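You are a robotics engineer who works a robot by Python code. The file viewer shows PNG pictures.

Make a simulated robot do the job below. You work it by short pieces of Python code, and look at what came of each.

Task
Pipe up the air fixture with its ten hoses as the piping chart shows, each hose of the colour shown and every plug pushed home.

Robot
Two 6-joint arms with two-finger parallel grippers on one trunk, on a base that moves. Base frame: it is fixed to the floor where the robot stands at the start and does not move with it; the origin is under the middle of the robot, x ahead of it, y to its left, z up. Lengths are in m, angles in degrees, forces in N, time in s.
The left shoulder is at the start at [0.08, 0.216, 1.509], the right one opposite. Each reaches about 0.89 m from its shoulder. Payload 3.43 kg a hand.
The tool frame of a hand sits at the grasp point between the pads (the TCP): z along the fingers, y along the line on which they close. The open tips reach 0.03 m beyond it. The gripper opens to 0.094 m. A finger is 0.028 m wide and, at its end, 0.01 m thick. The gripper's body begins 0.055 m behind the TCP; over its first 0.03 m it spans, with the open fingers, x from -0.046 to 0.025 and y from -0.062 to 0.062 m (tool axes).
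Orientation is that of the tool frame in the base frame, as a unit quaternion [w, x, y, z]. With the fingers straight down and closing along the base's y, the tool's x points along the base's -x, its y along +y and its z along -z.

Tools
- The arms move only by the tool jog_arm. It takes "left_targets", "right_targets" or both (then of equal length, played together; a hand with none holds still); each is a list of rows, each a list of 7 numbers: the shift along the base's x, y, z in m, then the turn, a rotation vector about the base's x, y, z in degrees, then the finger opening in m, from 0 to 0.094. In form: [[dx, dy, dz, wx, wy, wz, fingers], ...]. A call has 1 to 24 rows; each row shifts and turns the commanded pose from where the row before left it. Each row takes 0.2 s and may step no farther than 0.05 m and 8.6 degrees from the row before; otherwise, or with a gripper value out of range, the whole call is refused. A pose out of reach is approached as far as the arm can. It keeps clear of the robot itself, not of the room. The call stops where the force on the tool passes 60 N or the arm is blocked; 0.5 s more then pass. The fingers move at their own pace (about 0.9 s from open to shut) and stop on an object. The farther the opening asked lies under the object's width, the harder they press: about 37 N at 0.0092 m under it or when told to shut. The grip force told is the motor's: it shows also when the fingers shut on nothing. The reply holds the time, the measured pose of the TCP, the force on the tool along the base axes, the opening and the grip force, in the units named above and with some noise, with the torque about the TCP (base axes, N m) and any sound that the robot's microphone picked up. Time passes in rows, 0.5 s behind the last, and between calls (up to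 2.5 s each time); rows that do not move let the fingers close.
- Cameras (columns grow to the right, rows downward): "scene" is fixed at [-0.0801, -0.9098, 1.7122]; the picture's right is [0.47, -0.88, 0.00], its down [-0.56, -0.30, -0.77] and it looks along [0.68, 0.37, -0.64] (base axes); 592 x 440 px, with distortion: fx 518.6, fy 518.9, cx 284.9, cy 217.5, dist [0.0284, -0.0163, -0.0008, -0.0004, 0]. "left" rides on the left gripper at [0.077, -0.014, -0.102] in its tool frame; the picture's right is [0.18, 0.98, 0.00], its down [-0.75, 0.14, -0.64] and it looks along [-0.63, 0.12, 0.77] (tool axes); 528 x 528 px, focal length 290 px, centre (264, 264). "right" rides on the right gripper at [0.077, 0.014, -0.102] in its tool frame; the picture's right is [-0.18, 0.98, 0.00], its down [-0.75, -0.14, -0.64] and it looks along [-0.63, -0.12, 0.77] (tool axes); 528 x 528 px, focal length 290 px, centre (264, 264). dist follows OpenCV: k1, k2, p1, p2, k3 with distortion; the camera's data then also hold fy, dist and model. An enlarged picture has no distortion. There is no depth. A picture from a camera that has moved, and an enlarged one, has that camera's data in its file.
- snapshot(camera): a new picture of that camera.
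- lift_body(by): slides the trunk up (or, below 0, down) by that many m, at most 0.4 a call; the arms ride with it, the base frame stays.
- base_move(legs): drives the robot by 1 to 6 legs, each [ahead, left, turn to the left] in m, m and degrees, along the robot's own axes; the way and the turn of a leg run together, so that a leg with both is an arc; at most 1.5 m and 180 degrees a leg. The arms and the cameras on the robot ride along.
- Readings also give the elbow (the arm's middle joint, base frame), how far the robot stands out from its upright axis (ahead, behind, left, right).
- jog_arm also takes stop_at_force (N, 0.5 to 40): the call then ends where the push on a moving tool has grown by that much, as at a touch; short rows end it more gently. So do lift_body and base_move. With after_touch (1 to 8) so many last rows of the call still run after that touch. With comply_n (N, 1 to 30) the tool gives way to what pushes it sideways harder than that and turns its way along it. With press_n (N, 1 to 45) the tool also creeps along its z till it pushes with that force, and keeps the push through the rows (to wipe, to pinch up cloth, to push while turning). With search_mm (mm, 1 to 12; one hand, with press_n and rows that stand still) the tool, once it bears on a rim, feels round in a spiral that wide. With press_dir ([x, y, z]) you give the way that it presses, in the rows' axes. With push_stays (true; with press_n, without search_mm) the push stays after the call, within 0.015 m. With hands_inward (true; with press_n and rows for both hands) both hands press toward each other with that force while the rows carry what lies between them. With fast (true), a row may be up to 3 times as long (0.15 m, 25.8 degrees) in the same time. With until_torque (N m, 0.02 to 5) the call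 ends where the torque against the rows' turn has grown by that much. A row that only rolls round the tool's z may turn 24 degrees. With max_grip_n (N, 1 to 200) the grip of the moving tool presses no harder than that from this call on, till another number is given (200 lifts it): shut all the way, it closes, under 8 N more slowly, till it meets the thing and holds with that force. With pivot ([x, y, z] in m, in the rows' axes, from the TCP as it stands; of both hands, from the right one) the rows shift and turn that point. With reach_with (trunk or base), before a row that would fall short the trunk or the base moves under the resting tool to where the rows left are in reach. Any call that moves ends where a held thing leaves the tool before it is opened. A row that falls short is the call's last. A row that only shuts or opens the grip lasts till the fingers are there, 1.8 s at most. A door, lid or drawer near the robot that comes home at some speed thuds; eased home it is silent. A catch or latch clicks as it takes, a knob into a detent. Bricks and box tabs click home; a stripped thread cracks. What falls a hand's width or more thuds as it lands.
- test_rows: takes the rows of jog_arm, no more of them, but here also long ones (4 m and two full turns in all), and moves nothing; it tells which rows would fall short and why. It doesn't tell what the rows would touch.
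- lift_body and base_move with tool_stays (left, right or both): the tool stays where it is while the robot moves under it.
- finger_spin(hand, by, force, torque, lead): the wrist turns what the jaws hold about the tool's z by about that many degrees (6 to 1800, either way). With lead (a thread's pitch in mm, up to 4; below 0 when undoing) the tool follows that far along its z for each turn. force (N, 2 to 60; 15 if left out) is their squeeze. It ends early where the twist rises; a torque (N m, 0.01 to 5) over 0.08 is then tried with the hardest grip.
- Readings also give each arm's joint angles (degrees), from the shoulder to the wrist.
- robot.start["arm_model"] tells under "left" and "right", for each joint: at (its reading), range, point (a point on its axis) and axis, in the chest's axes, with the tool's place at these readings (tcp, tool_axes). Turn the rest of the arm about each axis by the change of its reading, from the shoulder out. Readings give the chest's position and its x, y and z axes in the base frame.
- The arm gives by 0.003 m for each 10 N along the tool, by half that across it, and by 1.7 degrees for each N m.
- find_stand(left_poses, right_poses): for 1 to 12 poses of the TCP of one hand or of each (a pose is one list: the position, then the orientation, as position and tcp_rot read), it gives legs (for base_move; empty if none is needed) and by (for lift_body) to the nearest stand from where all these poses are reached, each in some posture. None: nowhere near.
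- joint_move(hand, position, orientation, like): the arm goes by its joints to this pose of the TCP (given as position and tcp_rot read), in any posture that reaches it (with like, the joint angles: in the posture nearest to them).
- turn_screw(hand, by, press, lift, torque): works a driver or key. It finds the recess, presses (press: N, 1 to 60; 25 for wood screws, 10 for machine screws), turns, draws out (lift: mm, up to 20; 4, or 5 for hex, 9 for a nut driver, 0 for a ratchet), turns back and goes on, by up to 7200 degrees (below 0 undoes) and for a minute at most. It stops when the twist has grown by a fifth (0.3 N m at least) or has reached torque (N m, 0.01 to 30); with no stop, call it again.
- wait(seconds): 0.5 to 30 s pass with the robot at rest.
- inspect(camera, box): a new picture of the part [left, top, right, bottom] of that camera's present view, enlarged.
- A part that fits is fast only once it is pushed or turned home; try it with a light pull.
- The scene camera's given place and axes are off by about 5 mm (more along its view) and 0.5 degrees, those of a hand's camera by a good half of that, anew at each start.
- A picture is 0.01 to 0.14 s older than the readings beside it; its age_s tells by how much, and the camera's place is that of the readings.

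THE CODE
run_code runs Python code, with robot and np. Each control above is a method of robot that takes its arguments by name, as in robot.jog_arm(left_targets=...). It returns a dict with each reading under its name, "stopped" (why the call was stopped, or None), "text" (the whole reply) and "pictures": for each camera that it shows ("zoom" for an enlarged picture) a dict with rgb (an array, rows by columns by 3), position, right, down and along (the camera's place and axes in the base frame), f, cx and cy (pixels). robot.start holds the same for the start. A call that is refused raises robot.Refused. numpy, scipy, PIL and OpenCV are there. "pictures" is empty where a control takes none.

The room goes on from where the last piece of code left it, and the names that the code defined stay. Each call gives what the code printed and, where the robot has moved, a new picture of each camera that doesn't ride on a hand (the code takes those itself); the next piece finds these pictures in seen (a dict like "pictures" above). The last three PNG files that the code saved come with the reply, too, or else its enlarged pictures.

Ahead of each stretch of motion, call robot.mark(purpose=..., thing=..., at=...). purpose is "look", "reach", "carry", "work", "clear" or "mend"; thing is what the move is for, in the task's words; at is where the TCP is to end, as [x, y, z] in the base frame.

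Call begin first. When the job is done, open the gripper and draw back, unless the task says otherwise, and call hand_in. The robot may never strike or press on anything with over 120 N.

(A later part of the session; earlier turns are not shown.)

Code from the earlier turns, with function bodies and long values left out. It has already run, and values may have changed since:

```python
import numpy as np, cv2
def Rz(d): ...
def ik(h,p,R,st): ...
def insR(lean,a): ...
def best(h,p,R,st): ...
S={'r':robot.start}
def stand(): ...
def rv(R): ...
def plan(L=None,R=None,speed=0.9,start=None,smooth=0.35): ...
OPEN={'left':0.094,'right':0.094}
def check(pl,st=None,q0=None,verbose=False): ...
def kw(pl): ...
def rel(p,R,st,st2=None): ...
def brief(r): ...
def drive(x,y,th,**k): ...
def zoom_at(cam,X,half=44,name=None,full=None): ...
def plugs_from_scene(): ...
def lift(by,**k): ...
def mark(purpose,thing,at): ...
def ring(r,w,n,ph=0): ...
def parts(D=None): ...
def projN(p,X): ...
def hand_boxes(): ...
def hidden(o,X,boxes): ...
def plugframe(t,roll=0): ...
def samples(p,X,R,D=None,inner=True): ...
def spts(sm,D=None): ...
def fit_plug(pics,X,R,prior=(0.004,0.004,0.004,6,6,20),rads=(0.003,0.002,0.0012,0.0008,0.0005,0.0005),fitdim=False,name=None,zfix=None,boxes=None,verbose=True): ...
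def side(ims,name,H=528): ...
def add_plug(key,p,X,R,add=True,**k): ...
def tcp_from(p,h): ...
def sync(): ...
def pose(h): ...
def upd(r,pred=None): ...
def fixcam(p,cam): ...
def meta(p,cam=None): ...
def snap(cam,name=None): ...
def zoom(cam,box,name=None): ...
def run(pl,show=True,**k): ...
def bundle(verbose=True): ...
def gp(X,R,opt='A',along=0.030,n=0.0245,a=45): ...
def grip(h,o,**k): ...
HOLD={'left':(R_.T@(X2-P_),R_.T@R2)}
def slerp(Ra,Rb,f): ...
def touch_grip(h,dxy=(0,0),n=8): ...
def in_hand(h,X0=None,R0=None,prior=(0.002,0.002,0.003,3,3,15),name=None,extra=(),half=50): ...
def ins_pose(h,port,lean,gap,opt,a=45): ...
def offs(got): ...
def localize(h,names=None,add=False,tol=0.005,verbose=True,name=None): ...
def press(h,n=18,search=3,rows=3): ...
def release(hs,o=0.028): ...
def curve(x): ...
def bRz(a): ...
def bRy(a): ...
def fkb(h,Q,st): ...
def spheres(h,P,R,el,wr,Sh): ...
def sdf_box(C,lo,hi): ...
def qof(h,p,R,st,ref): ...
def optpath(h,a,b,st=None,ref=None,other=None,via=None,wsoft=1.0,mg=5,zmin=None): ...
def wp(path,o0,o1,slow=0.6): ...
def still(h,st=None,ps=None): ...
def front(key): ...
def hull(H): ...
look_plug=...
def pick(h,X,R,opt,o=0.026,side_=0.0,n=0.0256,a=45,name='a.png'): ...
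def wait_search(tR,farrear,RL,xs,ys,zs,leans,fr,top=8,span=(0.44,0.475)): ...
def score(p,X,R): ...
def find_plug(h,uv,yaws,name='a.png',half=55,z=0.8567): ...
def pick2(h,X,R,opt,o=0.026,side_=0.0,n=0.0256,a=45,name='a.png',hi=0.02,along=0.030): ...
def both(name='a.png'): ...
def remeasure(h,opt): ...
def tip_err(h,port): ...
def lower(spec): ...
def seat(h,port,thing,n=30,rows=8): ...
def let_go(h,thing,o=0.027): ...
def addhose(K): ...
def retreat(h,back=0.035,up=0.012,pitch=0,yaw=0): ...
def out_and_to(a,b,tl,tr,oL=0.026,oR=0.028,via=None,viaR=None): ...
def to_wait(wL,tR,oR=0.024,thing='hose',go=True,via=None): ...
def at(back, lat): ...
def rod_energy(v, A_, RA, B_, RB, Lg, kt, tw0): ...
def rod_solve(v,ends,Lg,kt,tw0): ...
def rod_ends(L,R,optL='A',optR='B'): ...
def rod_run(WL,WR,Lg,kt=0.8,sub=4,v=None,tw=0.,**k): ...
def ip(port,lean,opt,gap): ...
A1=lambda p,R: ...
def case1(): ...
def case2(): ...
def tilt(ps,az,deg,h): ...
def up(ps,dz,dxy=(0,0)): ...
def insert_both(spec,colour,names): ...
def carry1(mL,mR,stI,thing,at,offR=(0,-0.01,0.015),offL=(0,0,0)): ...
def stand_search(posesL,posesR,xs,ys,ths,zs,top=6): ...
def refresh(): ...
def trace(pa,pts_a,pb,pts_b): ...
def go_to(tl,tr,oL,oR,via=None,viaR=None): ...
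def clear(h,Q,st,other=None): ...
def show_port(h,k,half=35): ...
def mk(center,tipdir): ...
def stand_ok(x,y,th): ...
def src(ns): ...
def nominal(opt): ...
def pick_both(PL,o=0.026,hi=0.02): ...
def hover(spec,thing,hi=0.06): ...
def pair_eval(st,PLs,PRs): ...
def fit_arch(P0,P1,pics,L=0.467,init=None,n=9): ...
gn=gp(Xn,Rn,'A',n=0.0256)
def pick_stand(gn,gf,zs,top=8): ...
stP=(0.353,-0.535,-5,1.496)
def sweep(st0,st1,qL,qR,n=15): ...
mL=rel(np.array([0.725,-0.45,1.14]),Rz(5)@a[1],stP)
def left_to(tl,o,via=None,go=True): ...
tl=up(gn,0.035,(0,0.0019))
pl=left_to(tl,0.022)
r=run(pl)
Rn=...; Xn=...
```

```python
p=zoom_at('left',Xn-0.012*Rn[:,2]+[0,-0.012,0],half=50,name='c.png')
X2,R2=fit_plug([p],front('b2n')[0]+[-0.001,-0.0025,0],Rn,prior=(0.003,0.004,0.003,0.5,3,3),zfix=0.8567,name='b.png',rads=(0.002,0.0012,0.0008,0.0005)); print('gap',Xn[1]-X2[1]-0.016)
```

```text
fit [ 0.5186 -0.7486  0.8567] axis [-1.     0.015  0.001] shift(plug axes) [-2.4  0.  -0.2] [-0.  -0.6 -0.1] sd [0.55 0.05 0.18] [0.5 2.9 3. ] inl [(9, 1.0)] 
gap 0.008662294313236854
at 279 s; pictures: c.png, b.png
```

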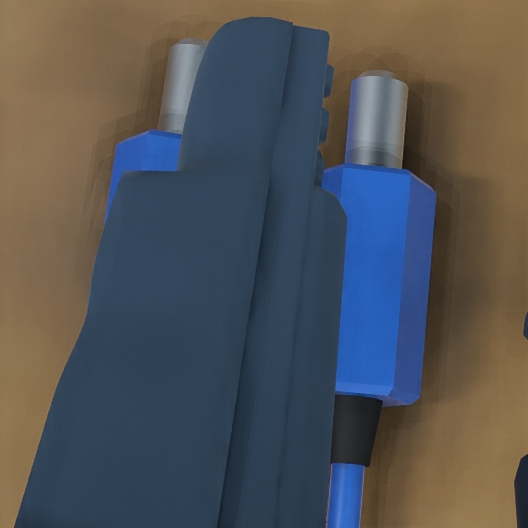

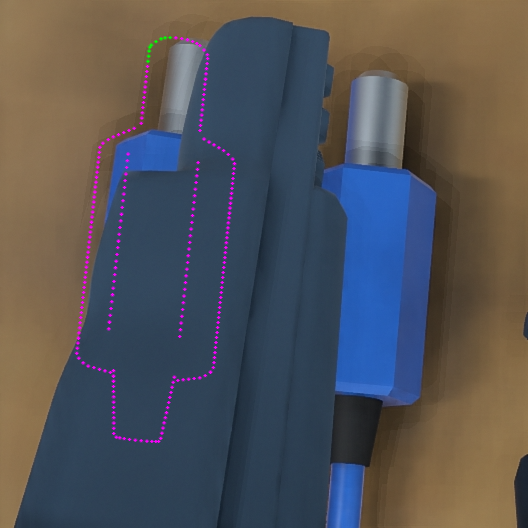

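```python
def pick3(h,X,R,opt,o=0.026,side_=0.0,n=0.0256,a=45,name='a.png',hi=0.02,along=0.030,**k):
    g,Rg=gp(X,R,opt,n=n,a=a,along=along); g=g+side_*Rg[:,1]*np.sign(Rg[1,1])
    pl=plan(**{h[0].upper():[(g+[0,0,hi],Rg,o),(g,Rg,o,0.22)]},smooth=0.15); t=robot.test_rows(**kw(pl))['text']
    if 'every row' not in t: print(t); return
    r=run(pl,**k)
    if r['stopped']: both(); return
    p=zoom_at(h,X-0.012*R[:,2],half=55); X2,R2=fit_plug([p],X,R,prior=(0.003,0.001,0.002,1,5,5),name=name)
    d=R.T@(X2-X); ang=np.degrees(np.arccos(np.clip(R2[:,2]@R[:,2],-1,1))); S['last']=(X2,R2)
    if abs(d[0])>0.003 or abs(d[2])>0.003 or ang>6 or abs(r[h+'_contact_force'][2])>5: print('MOVED',d,ang); return
    grip(h,0.0); HOLD[h]=nominal(opt); P_,R_=pose(h); x=R_.T@(X2-P_); HOLD[h]=(np.array([x[0],0,x[2]]),HOLD[h][1])
    return in_hand(h,prior=(0.002,0.0006,0.002,1.5,3,15) if opt=='A' else (0.002,0.001,0.001,2,3,15),name=name)
mark('reach','blue hose',gp(Xn,Rn,'A',n=0.0256)[0])
pick3('left',Xn,Rn,'A',o=0.022,side_=0.0027,stop_at_force=8); f=snap('left','b.png')
```

```text
t 280.8 stopped stopped in row 3 (left hand): the force on the tool changed by as much as was asked; the commanded pose now lies on the row's line, as far along as the tool got stand [ 0.352 -0.537 -5.071  1.499]
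   left [0.551, -0.7243, 0.894] F [0.6, 0.1, 2.8] T [-0.05, 0.05, -0.03] w 0.0222 g 0.0
   right [0.8581, -0.9999, 1.0502] F [-0.3, -0.2, 0.2] T [-0.01, -0.01, -0.02] w 0.026 g 0.0
  > left joints allow a turn about the tool's z of: [220.0, -120.0]
  > stops so far: 1, the hardest at 66 N
  > stopped in row 3 (left hand): the force on the tool changed by as much as was asked; the commanded pose now lies on the row's line, as far along as the tool got
   est left [ 0.5504 -0.7245  0.8932] err [ 0.7 -3.1 10.9] [ 0.07  0.06 -0.25]
at 281 s; pictures: scene, a.png, b.png
```

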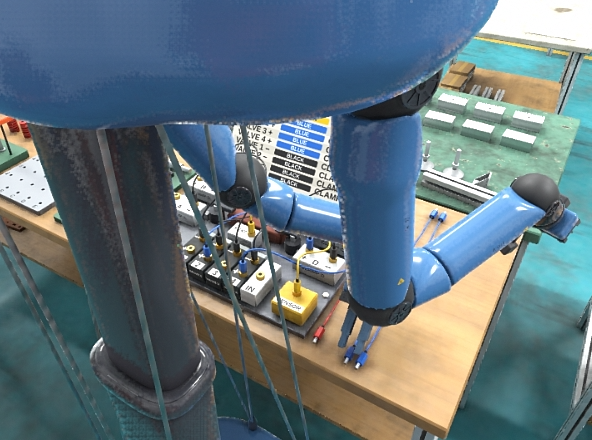

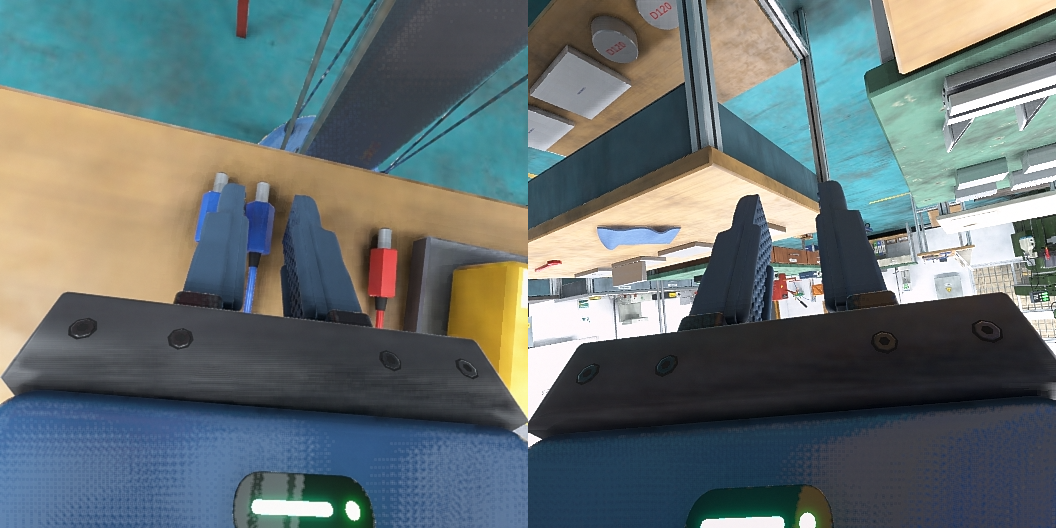

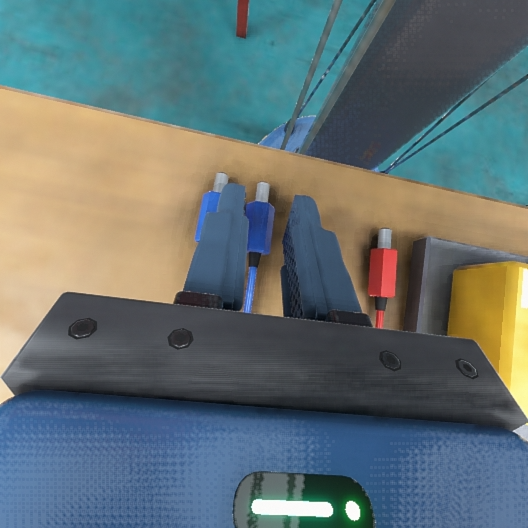

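```python
p=zoom_at('left',Xn-0.012*Rn[:,2]+[0,-0.008,0],half=55,name='c.png')
X1,R1=fit_plug([p],Xn,Rn,prior=(0.003,0.004,0.003,0.5,4,5),zfix=0.8567,name='b.png',rads=(0.003,0.002,0.0012,0.0008,0.0005))
P_,R_=pose('left'); print('plug in tool',(R_.T@(X1-P_)).round(4),R_[:,1].round(2))
zoom('scene',[330,310,390,380],'a.png')
```

```text
fit [ 0.5201 -0.7257  0.8567] axis [-1.     0.004  0.002] shift(plug axes) [ 1.8 -0.  -0.4] [-0.   0.1 -0.3] sd [0.03 0.05 0.07] [0.5 0.1 0.6] inl [(201, 0.92)] 
plug in tool [-0.0044 -0.0015  0.0472] [0.01 1.   0.  ]
at 281 s; pictures: c.png, b.png, a.png
```

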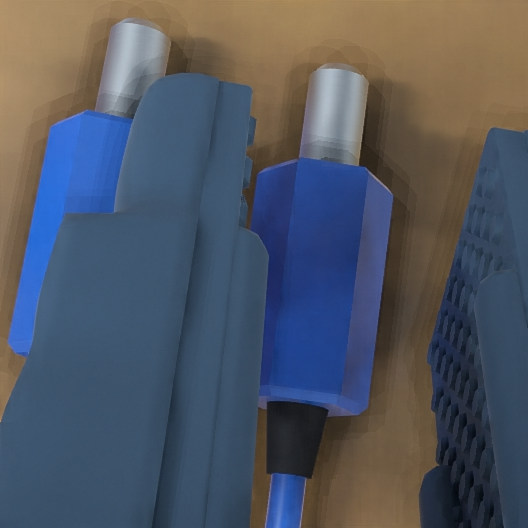

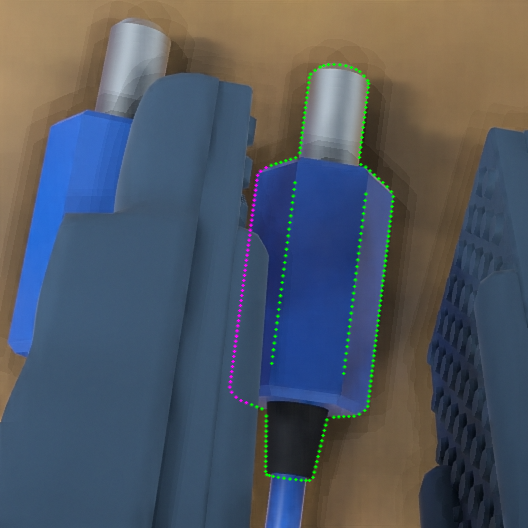

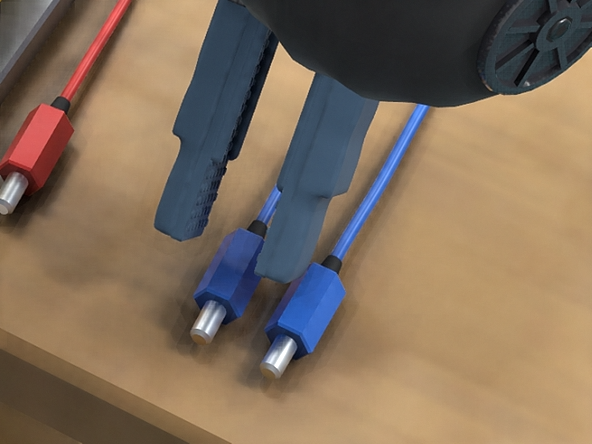

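```python
P_,R_=pose('left'); g,Rg=gp(X1,R1,'A',n=0.0256); print(g,P_)
y0=P_[1]; zc=P_[2]
W=[([g[0],y0+0.0026,zc+0.0003],Rg,0.022),([g[0],y0+0.0026,zc-0.004],Rg,0.022),([g[0],y0-0.003,zc-0.004],Rg,0.022),([g[0],y0+0.0004,zc-0.005],Rg,0.022),([g[0],y0+0.0004,g[2]],Rg,0.022)]
rows=[];p0,R0_=P_,R_
for p,R,o in W: rows.append([float(v) for v in list(np.array(p)-p0)+list(np.degrees(rv(R@R0_.T)))+[o]]); p0,R0_=np.array(p),R
mark('reach','blue hose',p0)
r=upd(robot.jog_arm(left_targets=rows,stop_at_force=8),{'right':pose('right')+(0.1,)}); brief(r)
p=zoom_at('left',X1-0.012*R1[:,2]+[0,-0.008,0],half=55,name='c.png')
X2,R2=fit_plug([p],X1,R1,prior=(0.003,0.002,0.003,0.5,4,5),name='b.png'); P_,R_=pose('left'); print('plug in tool',(R_.T@(X2-P_)).round(4)); zoom('scene',[330,310,390,380],'a.png')
```

```text
[ 0.55014657 -0.72585176  0.8822942 ] [ 0.55044916 -0.72451605  0.89320011]
t 282.3 stopped None stand [ 0.352 -0.536 -5.071  1.499]
   left [0.5493, -0.7224, 0.8807] F [0.4, 0.2, 0.2] T [0.04, -0.03, -0.01] w 0.0224 g 0.2
   right [0.858, -0.9996, 1.0504] F [-0.1, -0.1, 0.4] T [-0.05, 0.0, 0.0] w 0.026 g 0.1
  > left joints allow a turn about the tool's z of: [220.0, -120.0]
  > stops so far: 1, the hardest at 66 N
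fit [ 0.5197 -0.7254  0.8553] axis [-1.     0.002  0.003] shift(plug axes) [-0.4 -1.4  0.4] [-0.1  0.1 -0.3] sd [0.05 0.45 0.14] [0.5 0.1 0.6] inl [(211, 0.89)] 
plug in tool [ 0.0029 -0.0031  0.0386]
at 282 s; pictures: scene, c.png, b.png, a.png
```

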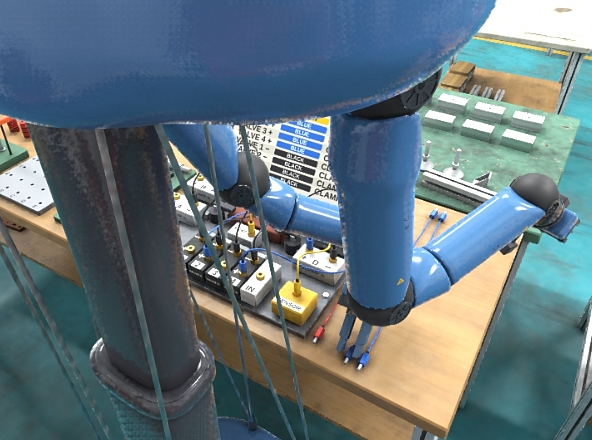

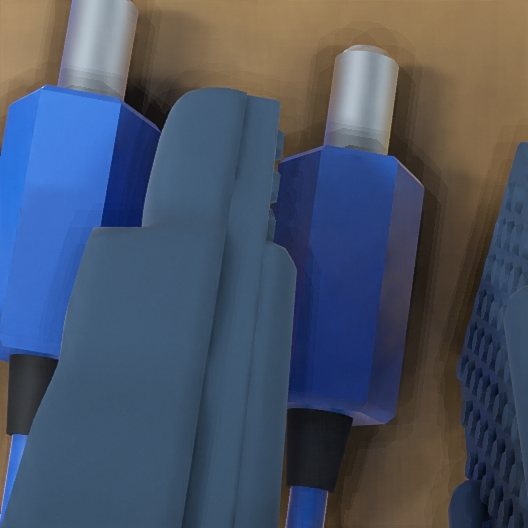

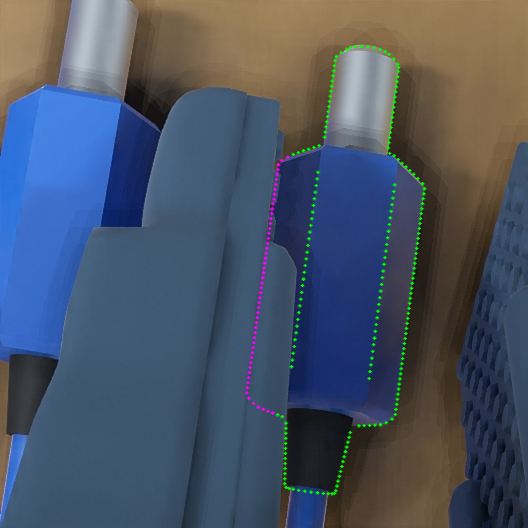

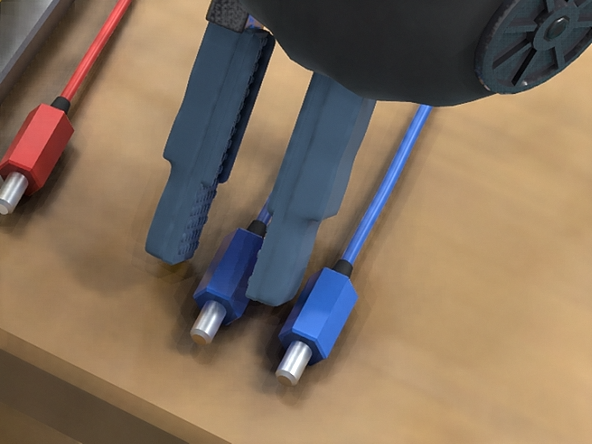

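```python
grip('left',0.0); HOLD['left']=(np.array([0.003,0,0.0388]),nominal('A')[1]); in_hand('left',prior=(0.002,0.0006,0.002,1.5,3,15),name='a.png')
pL,RL=pose('left'); Xf,Rf=front('b1f'); 
Xe=Xf+[-0.045,0.005,0]; tR=up(gp(Xe,Rz(-8)@Rf,'B',n=0.0256),0.05)
o=wait_search(tR,Xf-0.0355*Rf[:,2],RL,np.arange(0.57,0.68,0.015),np.arange(-0.64,-0.53,0.02),[1.03,1.05,1.07],[110,130,150],[0.6,0.75,0.9],span=(0.46,0.485))
```

```text
t 283.0 stopped None stand [ 0.352 -0.536 -5.071  1.499]
   left [0.5504, -0.7225, 0.8816] F [0.1, 0.7, 0.4] T [-0.01, 0.02, -0.04] w 0.0145 g 37.8
   right [0.858, -0.9996, 1.0505] F [-0.5, 0.4, -0.3] T [-0.03, -0.01, 0.0] w 0.026 g 0.0
  > left joints allow a turn about the tool's z of: [220.0, -120.0]
  > stops so far: 1, the hardest at 66 N
fit [ 0.5199 -0.7223  0.8555] axis [-1.     0.001  0.006] shift(plug axes) [0.  0.3 0.1] [ 0.3  0.1 -0.1] sd [0.06 0.4  0.13] [1.  0.2 0.8] inl [(125, 0.91)] 
in tool left [0.0028 0.     0.0391] axis [0.711 0.001 0.703] u [ 0.  1. -0.]
0.063 [ 0.63 -0.54  1.05] 110 0.9 soft 0.036 oth 0.139 trunk 0.113 span 0.465 [-29. -30.   0. 135.  22. -75. -28.]
0.063 [ 0.63 -0.56  1.07] 110 0.9 soft 0.060 oth 0.113 trunk 0.113 span 0.466 [-34. -27.   0. 137.  19. -78. -22.]
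0.063 [ 0.63 -0.54  1.07] 110 0.9 soft 0.056 oth 0.131 trunk 0.113 span 0.474 [-29. -29.   0. 138.  22. -79. -27.]
0.061 [ 0.615 -0.54   1.05 ] 110 0.9 soft 0.037 oth 0.141 trunk 0.111 span 0.477 [-32. -32.   0. 136.  21. -73. -26.]
0.061 [ 0.615 -0.54   1.05 ] 110 0.75 soft 0.033 oth 0.129 trunk 0.111 span 0.473 [-35. -25.   0. 136.  15. -90.  -9.]
0.06 [ 0.615 -0.54   1.07 ] 110 0.75 soft 0.053 oth 0.130 trunk 0.110 span 0.481 [-35. -24.   0. 139.  15. -94.  -8.]
0.058 [ 0.615 -0.56   1.05 ] 110 0.75 soft 0.037 oth 0.110 trunk 0.108 span 0.466 [-40. -23.   0. 134.  14. -89.  -5.]
0.057 [ 0.615 -0.56   1.07 ] 110 0.75 soft 0.056 oth 0.111 trunk 0.107 span 0.474 [-40. -21.   0. 137.  14. -93.  -4.]
at 283 s; pictures: scene, a.png
```

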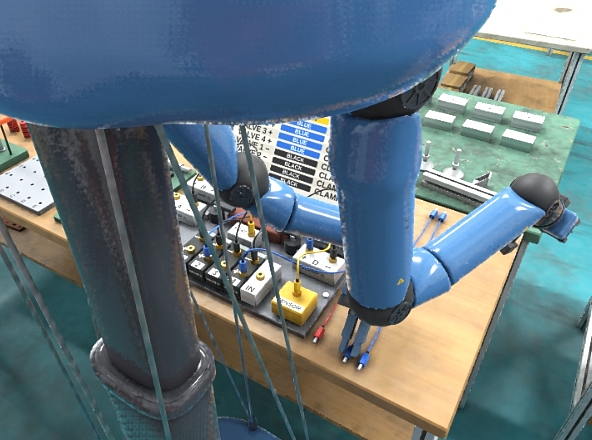

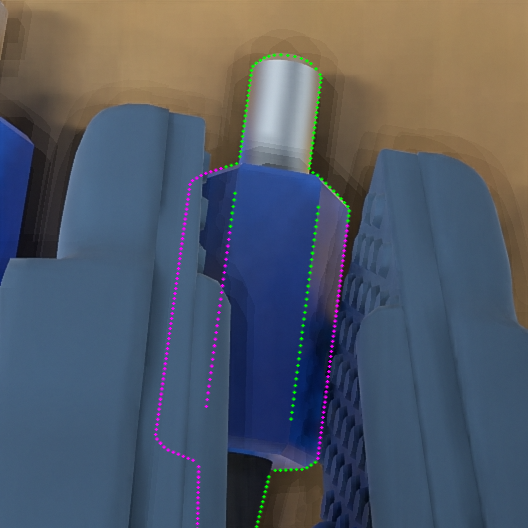

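```python
wL=(np.array([0.615,-0.58,1.06]),slerp(RL,insR(110,45),0.8)); rear=wL[0]+wL[1]@(HOLD['left'][0]-0.0355*HOLD['left'][1][:,2]); print(rear,np.linalg.norm(rear-(Xf-0.0355*Rf[:,2])))
Xe=Xf+[-0.04,0.008,0]; tR=up(gp(Xe,Rz(-10)@Rf,'B',n=0.0256),0.075)
pl=to_wait(wL,tR,oR=0.026,thing='blue hose',go=False,via=[(0.17,pL+[0.008,0.003,0.035],0.005),(0.55,np.array([0.595,-0.675,1.01]),0.01)])
print(np.round([np.r_[a[0],b[0]] for a,b in zip(pl['left'][1],pl['right'][1])],3))
```

```text
[ 0.62885948 -0.60251746  1.05823794] 0.4645091621828909
left clear: hard 0.023 soft 0.021 trunk 0.020 other 1.000 mid [[0.56, -0.72, 0.92], [0.57, -0.7, 0.96], [0.59, -0.68, 1.0], [0.6, -0.65, 1.03], [0.61, -0.61, 1.04]]
right clear: hard 0.090 soft 0.064 trunk 0.096 other 0.045 mid [[0.88, -0.97, 1.04], [0.91, -0.93, 1.02], [0.93, -0.89, 1.01], [0.95, -0.84, 0.99], [0.97, -0.79, 0.98]]
left 12 rows; margins [17, 18, 15, 12, 10, 9, 9, 10, 12, 16, 19, 15, 12] max jump 14 end q [-43. -22.   0. 135.  13. -86.  -5.]
right 12 rows; margins [42, 43, 45, 47, 50, 52, 54, 57, 60, 59, 55, 52, 48] max jump 5 end q [-13.  14.   0.  73. -21. -46.  30.]
arm gap [0.22, 0.19, 0.17, 0.15, 0.15, 0.15, 0.15, 0.15, 0.16, 0.16, 0.17, 0.17, 0.17]
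every row is in reach
[[ 0.55  -0.722  0.881  0.858 -1.     1.051]
 [ 0.554 -0.721  0.899  0.872 -0.983  1.044]
 [ 0.559 -0.718  0.919  0.885 -0.965  1.037]
 [ 0.566 -0.711  0.941  0.898 -0.946  1.03 ]
 [ 0.575 -0.702  0.963  0.911 -0.928  1.023]
 [ 0.584 -0.691  0.984  0.924 -0.908  1.016]
 [ 0.592 -0.678  1.003  0.936 -0.886  1.009]
 [ 0.599 -0.663  1.018  0.947 -0.862  1.   ]
 [ 0.604 -0.645  1.03   0.957 -0.835  0.991]
 [ 0.608 -0.627  1.039  0.967 -0.807  0.981]
 [ 0.611 -0.609  1.046  0.975 -0.779  0.972]
 [ 0.613 -0.593  1.053  0.983 -0.754  0.964]
 [ 0.615 -0.58   1.06   0.988 -0.733  0.957]]
at 283 s; pictures: scene
```

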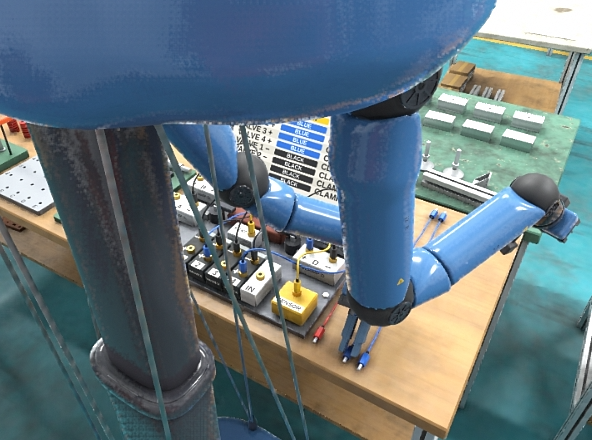

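```python
mark('reach','blue hose',tR[0]-[0,0,0.075]); r=run(pl); both(); zoom('scene',[330,160,490,279],'b.png')
```

```text
t 286.0 stopped None stand [ 0.352 -0.536 -5.071  1.499]
   left [0.6158, -0.58, 1.0611] F [-0.3, -0.3, 0.3] T [0.02, -0.03, 0.03] w 0.0144 g 37.1
   right [0.9879, -0.7342, 0.958] F [-0.1, 0.3, -1.1] T [-0.02, 0.03, -0.04] w 0.026 g 0.0
  > left joints allow a turn about the tool's z of: [160.0, -170.0]
  > right joints allow a turn about the tool's z of: [140.0, -200.0]
  > stops so far: 1, the hardest at 66 N
   est left [ 0.6151 -0.5799  1.0606] err [0.1 0.1 0.6] [ 0.   -0.14 -0.07]
   est right [ 0.9885 -0.7334  0.9577] err [ 0.2 -0.2  0.4] [-0.11  0.11 -0.11]
at 286 s; pictures: scene, a.png, b.png
```

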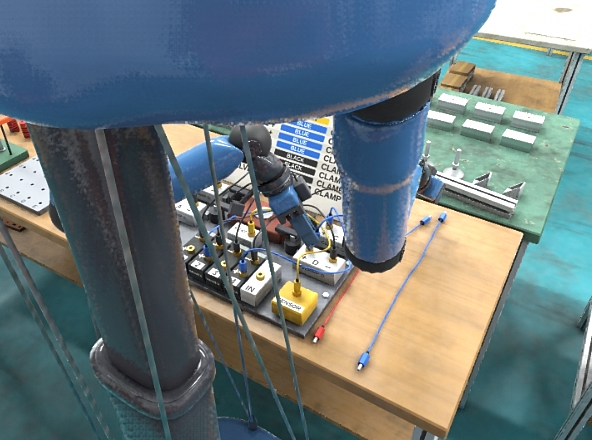

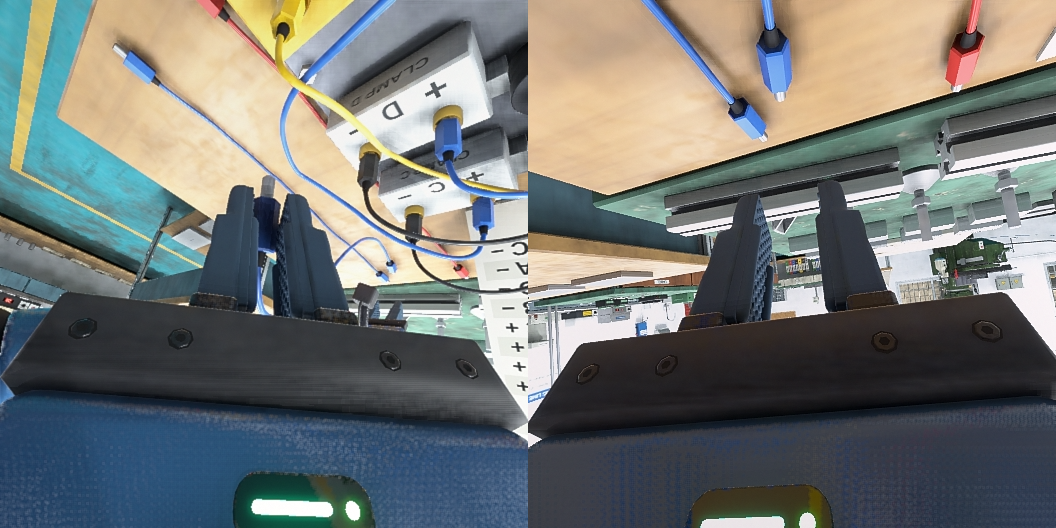

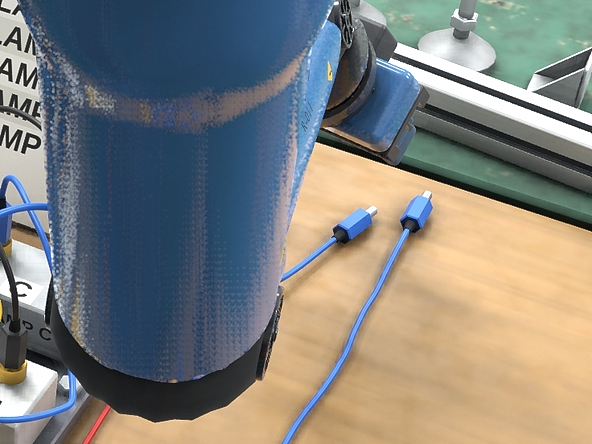

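```python
Xf,Rf=find_plug('right',(773-528,62),[-15,-22,-30,-38],name='a.png')
ps=zoom_at('scene',Xf,half=37); Xs,Rs=fit_plug([ps],Xf,Rf,prior=(0.004,0.004,0.004,1,6,10),zfix=0.8567,name='b.png')
g=gp(Xf,Rf,'B',n=0.0256); q=qof('right',*g,stand(),np.array(S['r']['right_joint angles'])); c=clear('right',q[None],stand(),still('left')); print(q.round(),best('right',*g,stand())); print('hard',c[2].round(3),'\nsoft',c[3].round(3),'\noth',c[5].round(3)); print(c[-1][0][0].round(3))
```

```text
[(36.2, -17.9), (36.2, -17.9), (36.2, -17.9), (36.2, -17.9)]
fit [ 1.0227 -0.7415  0.8567] axis [ 0.951 -0.307 -0.015] shift(plug axes) [ 0.  0. -0.] [ 0.4 -0.   0.1] sd [0.04 0.05 0.15] [0.4 0.1 0.6] inl [(225, 0.95)] 
fit [ 1.0214 -0.7408  0.8567] axis [ 0.952 -0.307 -0.014] shift(plug axes) [ 0.2 -0.  -1.5] [-0.1  0.  -0.3] sd [0.28 0.05 0.48] [0.9 1.1 3. ] inl [(51, 1.0)] 
[-14.  21.   0.  48. -36. -33.  51.] 23.402962275358746
hard [[0.002 0.002 0.028 0.028 0.055 0.058 0.058 0.023 0.043 0.063 0.109 0.162
  0.218 0.322]] 
soft [[0.2   0.212 0.171 0.186 0.116 0.14  0.081 0.061 0.074 0.038 0.067 0.126
  0.186 0.28 ]] 
oth [[0.411 0.413 0.372 0.374 0.303 0.307 0.245 0.254 0.248 0.187 0.129 0.096
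  0.086 0.151]
 [0.411 0.413 0.372 0.374 0.303 0.307 0.245 0.254 0.248 0.187 0.129 0.096
  0.086 0.151]
 [0.411 0.413 0.372 0.374 0.303 0.307 0.245 0.254 0.248 0.187 0.129 0.096
  0.086 0.151]
 [0.411 0.413 0.372 0.374 0.303 0.307 0.245 0.254 0.248 0.187 0.129 0.096
  0.086 0.151]
 [0.411 0.413 0.372 0.374 0.303 0.307 0.245 0.254 0.248 0.187 0.129 0.096
  0.086 0.151]
 [0.411 0.413 0.372 0.374 0.303 0.307 0.245 0.254 0.248 0.187 0.129 0.096
  0.086 0.151]
 [0.411 0.413 0.372 0.374 0.303 0.307 0.245 0.254 0.248 0.187 0.129 0.096
  0.086 0.151]
 [0.411 0.413 0.372 0.374 0.303 0.307 0.245 0.254 0.248 0.187 0.129 0.096
  0.086 0.151]
 [0.411 0.413 0.372 0.374 0.303 0.307 0.245 0.254 0.248 0.187 0.129 0.096
  0.086 0.151]
 [0.411 0.413 0.372 0.374 0.303 0.307 0.245 0.254 0.248 0.187 0.129 0.096
  0.086 0.151]
 [0.411 0.413 0.372 0.374 0.303 0.307 0.245 0.254 0.248 0.187 0.129 0.096
  0.086 0.151]
 [0.411 0.413 0.372 0.374 0.303 0.307 0.245 0.254 0.248 0.187 0.129 0.096
  0.086 0.151]
 [0.411 0.413 0.372 0.374 0.303 0.307 0.245 0.254 0.248 0.187 0.129 0.096
  0.086 0.151]
 [0.411 0.413 0.372 0.374 0.303 0.307 0.245 0.254 0.248 0.187 0.129 0.096
  0.086 0.151]
 [0.411 0.413 0.372 0.374 0.303 0.307 0.245 0.254 0.248 0.187 0.129 0.096
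  0.086 0.151]
 [0.411 0.413 0.372 0.374 0.303 0.307 0.245 0.254 0.248 0.187 0.129 0.096
  0.086 0.151]
 [0.411 0.413 0.372 0.374 0.303 0.307 0.245 0.254 0.248 0.187 0.129 0.096
  0.086 0.151]
 [0.411 0.413 0.372 0.374 0.303 0.307 0.245 0.254 0.248 0.187 0.129 0.096
  0.086 0.151]
 [0.411 0.413 0.372 0.374 0.303 0.307 0.245 0.254 0.248 0.187 0.129 0.096
  0.086 0.151]
 [0.411 0.413 0.372 0.374 0.303 0.307 0.245 0.254 0.248 0.187 0.129 0.096
  0.086 0.151]
 [0.411 0.413 0.372 0.374 0.303 0.307 0.245 0.254 0.248 0.187 0.129 0.096
  0.086 0.151]
 [0.411 0.413 0.372 0.374 0.303 0.307 0.245 0.254 0.248 0.187 0.129 0.096
  0.086 0.151]
 [0.411 0.413 0.372 0.374 0.303 0.307 0.245 0.254 0.248 0.187 0.129 0.096
  0.086 0.151]
 [0.411 0.413 0.372 0.374 0.303 0.307 0.245 0.254 0.248 0.187 0.129 0.096
  0.086 0.151]
 [0.411 0.413 0.372 0.374 0.303 0.307 0.245 0.254 0.248 0.187 0.129 0.096
  0.086 0.151]]
[[ 1.012 -0.723  0.868]
 [ 1.003 -0.75   0.868]
 [ 0.986 -0.713  0.896]
 [ 0.976 -0.743  0.896]
 [ 0.955 -0.693  0.946]
 [ 0.939 -0.741  0.946]
 [ 0.903 -0.703  0.978]
 [ 0.869 -0.676  0.901]
 [ 0.869 -0.681  0.939]
 [ 0.856 -0.688  1.027]
 [ 0.772 -0.701  1.071]
 [ 0.674 -0.717  1.123]
 [ 0.576 -0.732  1.175]
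 [ 0.519 -0.741  1.288]]
at 286 s; pictures: a.png, b.png
```

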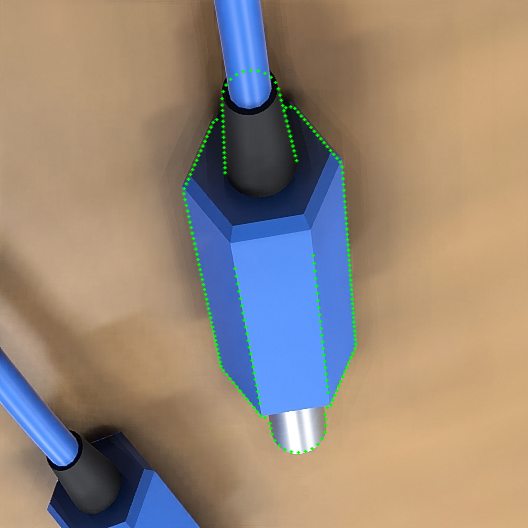

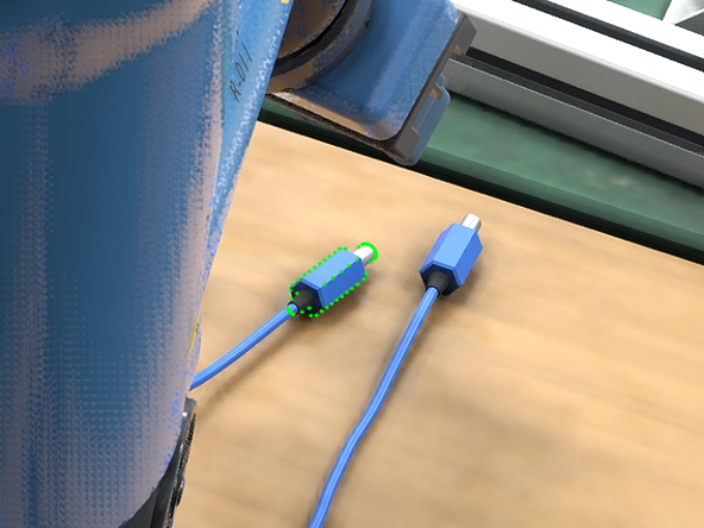

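```python
def pick_far(X,R,slack=0.02,o=0.026,side_=0.0):
    h='right'; g,Rg=gp(X,R,'B',n=0.0256); g=g+side_*Rg[:,1]*np.sign(Rg[1,1]); pL,RL=pose('left'); d=X-pL; d/=np.linalg.norm(d)
    pl=plan(R=[(g+[0,0,0.02],Rg,o,0.6),(g,Rg,o,0.22)],L=[(pL+slack*d,RL,0),(pL+slack*d,RL,0)],smooth=0.15); t=robot.test_rows(**kw(pl))['text']
    if 'every row' not in t: print(t); return
    mark('reach','hose',g); r=run(pl)
    if r['stopped']: return
    p=zoom_at(h,X-0.012*R[:,2],half=55); X2,R2=fit_plug([p],X,R,prior=(0.003,0.001,0.002,1,5,5),name='a.png')
    d=R.T@(X2-X); ang=np.degrees(np.arccos(np.clip(R2[:,2]@R[:,2],-1,1))); S['last']=(X2,R2)
    if abs(d[0])>0.003 or abs(d[2])>0.003 or ang>6 or abs(r[h+'_contact_force'][2])>5: print('MOVED',d,ang); return
    side(S['vis'],'b.png'); grip(h,0.0); P_,R_=pose(h); x=R_.T@(X2-P_); HOLD[h]=(np.array([x[0],0,x[2]]),nominal('B')[1])
    return in_hand(h,prior=(0.002,0.001,0.001,2,3,15),name='a.png')
_=pick_far(Xf,Rf)
```

```text
t 287.3 stopped None stand [ 0.351 -0.536 -5.071  1.498]
   left [0.6325, -0.5856, 1.0531] F [-0.4, -0.2, -0.4] T [0.03, 0.02, 0.02] w 0.0144 g 37.0
   right [0.9939, -0.7316, 0.8809] F [0.4, 0.2, 0.4] T [0.01, -0.01, 0.02] w 0.026 g 0.1
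  > left joints allow a turn about the tool's z of: [160.0, -180.0]
  > right joints allow a turn about the tool's z of: [120.0, -220.0]
  > stops so far: 1, the hardest at 66 N
   est left [ 0.6322 -0.5863  1.0527] err [0.2 0.3 0.5] [ 0.01 -0.04 -0.04]
   est right [ 0.9939 -0.7321  0.8821] err [-0.3  0.1 -0.2] [ 0.   -0.1   0.17]
fit [ 1.0222 -0.7413  0.8577] axis [ 0.95  -0.314 -0.005] shift(plug axes) [ 0.   1.  -0.6] [-0.6 -0.4  0.1] sd [0.07 0.13 0.63] [0.4 0.2 0.6] inl [(142, 0.93)] 
t 288.0 stopped None stand [ 0.351 -0.536 -5.071  1.498]
   left [0.6328, -0.5857, 1.0527] F [0.5, -0.1, 0.1] T [-0.01, -0.01, -0.01] w 0.0144 g 36.7
   right [0.9942, -0.7316, 0.8814] F [0.0, -0.4, 0.8] T [0.01, 0.0, -0.03] w 0.0143 g 37.0
  > right joints allow a turn about the tool's z of: [120.0, -220.0]
  > stops so far: 1, the hardest at 66 N
fit [ 1.0223 -0.7409  0.8575] axis [ 0.951 -0.308 -0.003] shift(plug axes) [-0.1 -0.2 -0. ] [ 0.3 -0.3 -0.1] sd [0.13 0.2  0.84] [0.5 0.2 0.8] inl [(87, 0.86)] 
in tool right [-0.0037 -0.0001  0.0384] axis [-0.703 -0.005  0.711] u [-0.  1.  0.]
at 288 s; pictures: scene, b.png, a.png
```

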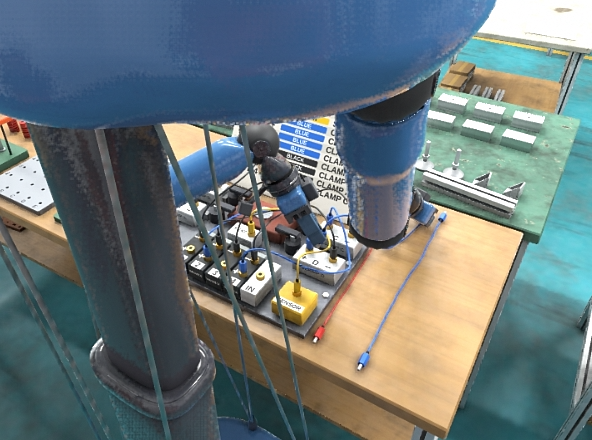

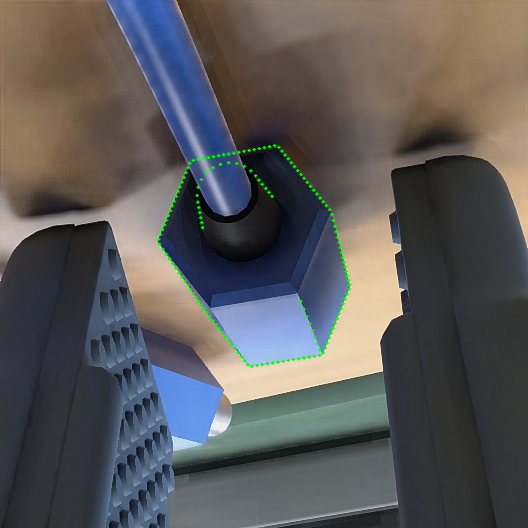

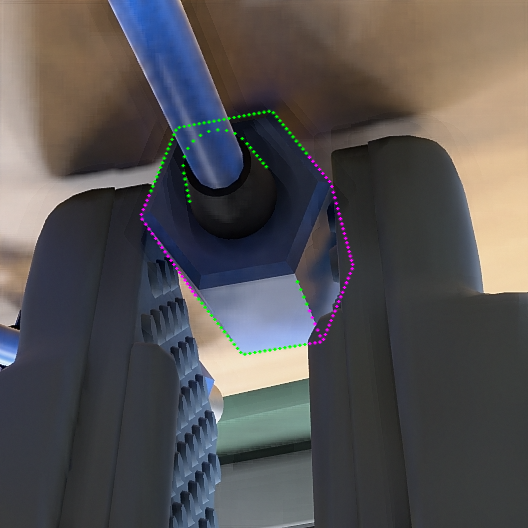

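```python
def ins_search(PL,PR,xs,ys,ths,zs,top=8,j7=1):
    res=[]
    for x in xs:
      for y in ys:
        for th in ths:
          for z in zs:
            st=(x,y,th,z); m=[];qs=[];tr_=[]
            for h,P in(('left',PL),('right',PR)):
                for p in P:
                    s=[k for k in ik(h,*p,st) if k[0][5]<0 and abs(k[0][0])<108]
                    if not s or (h=='right' and j7*s[0][0][6]<0): m.append(-99); break
                    m.append(s[0][1]); qs.append(s[0][0])
            if min(m)>0:
                t=min(clear('left',np.array(qs[:len(PL)]),st)[4].min(),clear('right',np.array(qs[len(PL):]),st)[4].min()); res.append((min(min(m),t*300),st,m,qs,t))
    res.sort(key=lambda t:-t[0])
    for r_ in res[:top]: print(round(r_[0],1),np.round(r_[1],3),np.round(r_[2]),r_[3][0].round(),r_[3][len(PL)].round(),round(r_[4],3))
    return res
for lr in(-170,-178):
    iL=ins_pose('left','A+',100,0.02,'A'); iR=ins_pose('right','3+',lr,0.02,'B')
    o=ins_search([up(iL,-0.032),up(iL,0.15)],[up(iR,-0.032),up(iR,0.11)],[0.1,0.14,0.18,0.22],np.arange(-0.3,0.06,0.04),[-15,-10,-5,0,5],[1.498],top=6)
```

```text
24.2 [  0.1    -0.02  -15.      1.498] [26. 28. 45. 30.] [ -3.  27.   0.  51.  46. -62. -79.] [ 16.  -1.   0.  89.  34. -57. 127.] 0.081
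23.2 [  0.14    0.02  -15.      1.498] [34. 30. 53. 32.] [ -9.  22.   0.  59.  43. -60. -72.] [ 26.  -2.   0.  90.  38. -62. 119.] 0.077
20.6 [  0.14    0.02  -10.      1.498] [28. 31. 51. 30.] [-14.  26.   0.  52.  44. -58. -74.] [ 33.  -4.   0.  93.  39. -64. 117.] 0.069
20.3 [  0.1     0.02  -15.      1.498] [20. 31. 50. 35.] [ -7.  30.   0.  45.  46. -57. -78.] [ 22.   3.   0.  85.  36. -59. 122.] 0.1
20.1 [  0.1    -0.06  -15.      1.498] [30. 24. 38. 25.] [  2.  24.   0.  55.  46. -66. -81.] [ 11.  -4.   0.  92.  30. -54. 134.] 0.067
17.9 [ 0.14   0.02  -5.     1.498] [19. 33. 49. 29.] [-19.  31.   0.  43.  46. -55. -76.] [ 41.  -6.   0.  94.  40. -66. 114.] 0.06
20.7 [  0.1    -0.02  -15.      1.498] [26. 28. 32. 21.] [ -3.  27.   0.  51.  46. -62. -79.] [ 13.  -3.   0.  91.  27. -51. 140.] 0.071
20.3 [  0.1     0.02  -15.      1.498] [20. 31. 39. 26.] [ -7.  30.   0.  45.  46. -57. -78.] [ 19.   0.   0.  88.  31. -53. 133.] 0.087
19.4 [  0.14    0.02  -15.      1.498] [34. 30. 43. 29.] [ -9.  22.   0.  59.  43. -60. -72.] [ 23.  -5.   0.  93.  33. -56. 129.] 0.065
17.5 [  0.1    -0.02  -10.      1.498] [17. 30. 35. 23.] [ -8.  32.   0.  42.  47. -59. -82.] [ 20.  -5.   0.  94.  28. -52. 137.] 0.062
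16.4 [  0.14    0.02  -10.      1.498] [28. 31. 45. 28.] [-14.  26.   0.  52.  44. -58. -74.] [ 31.  -7.   0.  95.  34. -57. 127.] 0.055
15.4 [  0.1    -0.06  -10.      1.498] [23. 26. 27. 17.] [ -4.  29.   0.  47.  47. -63. -83.] [ 14.  -8.   0.  97.  24. -49. 145.] 0.051
at 288 s; pictures: none, as the robot has not moved
```

```python
def hose_sim(pl,extraL=(),extraR=(),optL='A',optR='B',Lg=0.1,every=2,seed=None):
    WL=[p[:2] for p in pl['left'][1]]+list(extraL); WR=[p[:2] for p in pl['right'][1]]+list(extraR); v=seed; tw=0.; st=stand(); out=[]
    for i in range(len(WL)-1):
        X,tw,v=rod_run(WL[i:i+2],WR[i:i+2],Lg,sub=(1 if i<len(pl['left'][1])-1 else 4),v=v,tw=tw,optL=optL,optR=optR); out.append(X)
        if i%every==0 or i>=len(WL)-3:
            d=[]
            for h,W in(('left',WL),('right',WR)):
                P,R=W[i+1]; s=1 if h=='left' else -1
                T=np.array([[-.01,.025,-.08],[-.01,-.025,-.08],[0,0,-.135],[.083,-.015*s,-.11],[0,0,-.205]]); rr=np.array([.038,.038,.045,.023,.048])
                d.append((np.linalg.norm(X[:,None]-(P+T@R.T),axis=-1)-rr).min())
            print(i+1,'span %.3f tw %.2f hands %.3f %.3f'%(np.linalg.norm(X[0]-X[-1]),tw,*d),X[[len(X)//4,len(X)//2,3*len(X)//4]].round(2).tolist())
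    return out
stI=(0.14,-0.02,-12,1.498); spec={'left':('A+',100,'A'),'right':('3+',-174,'B')}
iL=ins_pose('left','A+',100,0.02,'A'); iR=ins_pose('right','3+',-174,0.02,'B')
mL=tilt(up(iL,0.15,(-0.03,0.02)),-30,8,'left'); mR=tilt(up(iR,0.10,(-0.0,0)),-30,8,'right')
print(ik('left',*mL,stI)[0][0].round(),ik('right',*mR,stI)[0][0].round(),best('left',*mL,stI),best('right',*mR,stI))
tl=rel(*mL,stI); tr=rel(*mR,stI); print(tl[0],tr[0]); pR,RR=pose('right')
pl=go_to(tl,tr,0,0,viaR=[(0.15,pR+[-0.015,-0.012,0.05],0.008)])
_=hose_sim(pl,[rel(*iL,stI)],[rel(*iR,stI)])
```

```text
[ -7.  21.   0.  96.  37. -97. -47.] [ 23.  -2.   0. 118.  27. -87. 146.] 17.847160594335932 25.578715210459166
[ 0.92447152 -0.55707949  1.12606829] [ 0.8191776  -0.86959827  1.07683695]
right clear: hard 0.033 soft 0.038 trunk 0.075 other 1.000 mid [[0.97, -0.75, 0.95], [0.94, -0.77, 0.98], [0.91, -0.8, 1.01], [0.88, -0.82, 1.03], [0.85, -0.85, 1.05]]
left clear: hard 0.050 soft 0.039 trunk 0.060 other 0.075 mid [[0.68, -0.59, 1.06], [0.73, -0.58, 1.07], [0.78, -0.58, 1.09], [0.83, -0.57, 1.1], [0.88, -0.57, 1.11]]
left 21 rows; margins [15, 16, 17, 18, 19, 20, 21, 23, 22, 21, 20, 20, 19, 19, 19, 18, 18, 18, 18, 18, 18, 18] max jump 3 end q [ -7.  21.   0.  96.  37. -97. -47.]
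right 21 rows; margins [24, 32, 39, 46, 52, 56, 54, 51, 48, 46, 43, 41, 39, 37, 35, 34, 32, 31, 30, 29, 29, 26] max jump 8 end q [ 23.  -2.   0. 118.  27. -87. 146.]
arm gap [0.15, 0.15, 0.15, 0.15, 0.15, 0.16, 0.16, 0.17, 0.19, 0.2, 0.21, 0.22, 0.23, 0.24, 0.26, 0.27, 0.28, 0.29, 0.3, 0.31, 0.32, 0.33]
every row is in reach
[[ 0.632 -0.586  1.053  0.994 -0.732  0.882]
 [ 0.66  -0.586  1.059  0.983 -0.742  0.92 ]
 [ 0.689 -0.585  1.065  0.966 -0.751  0.953]
 [ 0.719 -0.583  1.072  0.948 -0.764  0.976]
 [ 0.749 -0.581  1.079  0.932 -0.78   0.991]
 [ 0.778 -0.578  1.086  0.915 -0.795  1.005]
 [ 0.808 -0.575  1.094  0.896 -0.81   1.019]
 [ 0.837 -0.571  1.102  0.877 -0.825  1.033]
 [ 0.867 -0.567  1.109  0.858 -0.84   1.048]
 [ 0.895 -0.562  1.117  0.839 -0.855  1.061]
 [ 0.915 -0.559  1.123  0.825 -0.865  1.072]]
1 span 0.394 tw 0.25 hands 0.054 0.032 [[0.73, -0.66, 1.05], [0.79, -0.68, 0.94], [0.89, -0.7, 0.87]]
3 span 0.350 tw -0.39 hands 0.054 0.062 [[0.74, -0.67, 1.06], [0.78, -0.69, 0.94], [0.88, -0.7, 0.88]]
5 span 0.308 tw -1.23 hands 0.054 0.060 [[0.75, -0.69, 1.07], [0.76, -0.71, 0.95], [0.87, -0.7, 0.91]]
7 span 0.277 tw -1.81 hands 0.053 0.062 [[0.75, -0.69, 1.09], [0.75, -0.72, 0.97], [0.86, -0.71, 0.94]]
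9 span 0.254 tw -2.14 hands 0.051 0.060 [[0.75, -0.68, 1.11], [0.74, -0.72, 1.0], [0.85, -0.72, 0.97]]
11 span 0.239 tw -2.14 hands 0.045 0.052 [[0.75, -0.66, 1.13], [0.73, -0.71, 1.03], [0.84, -0.73, 1.0]]
13 span 0.233 tw -1.68 hands 0.036 0.037 [[0.77, -0.63, 1.15], [0.72, -0.7, 1.07], [0.83, -0.75, 1.04]]
15 span 0.240 tw -0.99 hands 0.030 0.025 [[0.8, -0.61, 1.17], [0.73, -0.69, 1.12], [0.82, -0.77, 1.08]]
17 span 0.259 tw -0.34 hands 0.030 0.023 [[0.83, -0.61, 1.19], [0.76, -0.69, 1.16], [0.82, -0.79, 1.12]]
19 span 0.282 tw 0.87 hands 0.052 0.061 [[0.98, -0.64, 1.17], [1.01, -0.75, 1.14], [0.93, -0.84, 1.13]]
21 span 0.303 tw 0.67 hands 0.052 0.061 [[0.98, -0.64, 1.18], [1.0, -0.76, 1.15], [0.92, -0.85, 1.14]]
22 span 0.294 tw 0.21 hands 0.052 0.060 [[0.99, -0.65, 1.05], [1.0, -0.78, 1.05], [0.9, -0.85, 1.05]]
at 288 s; pictures: scene
```

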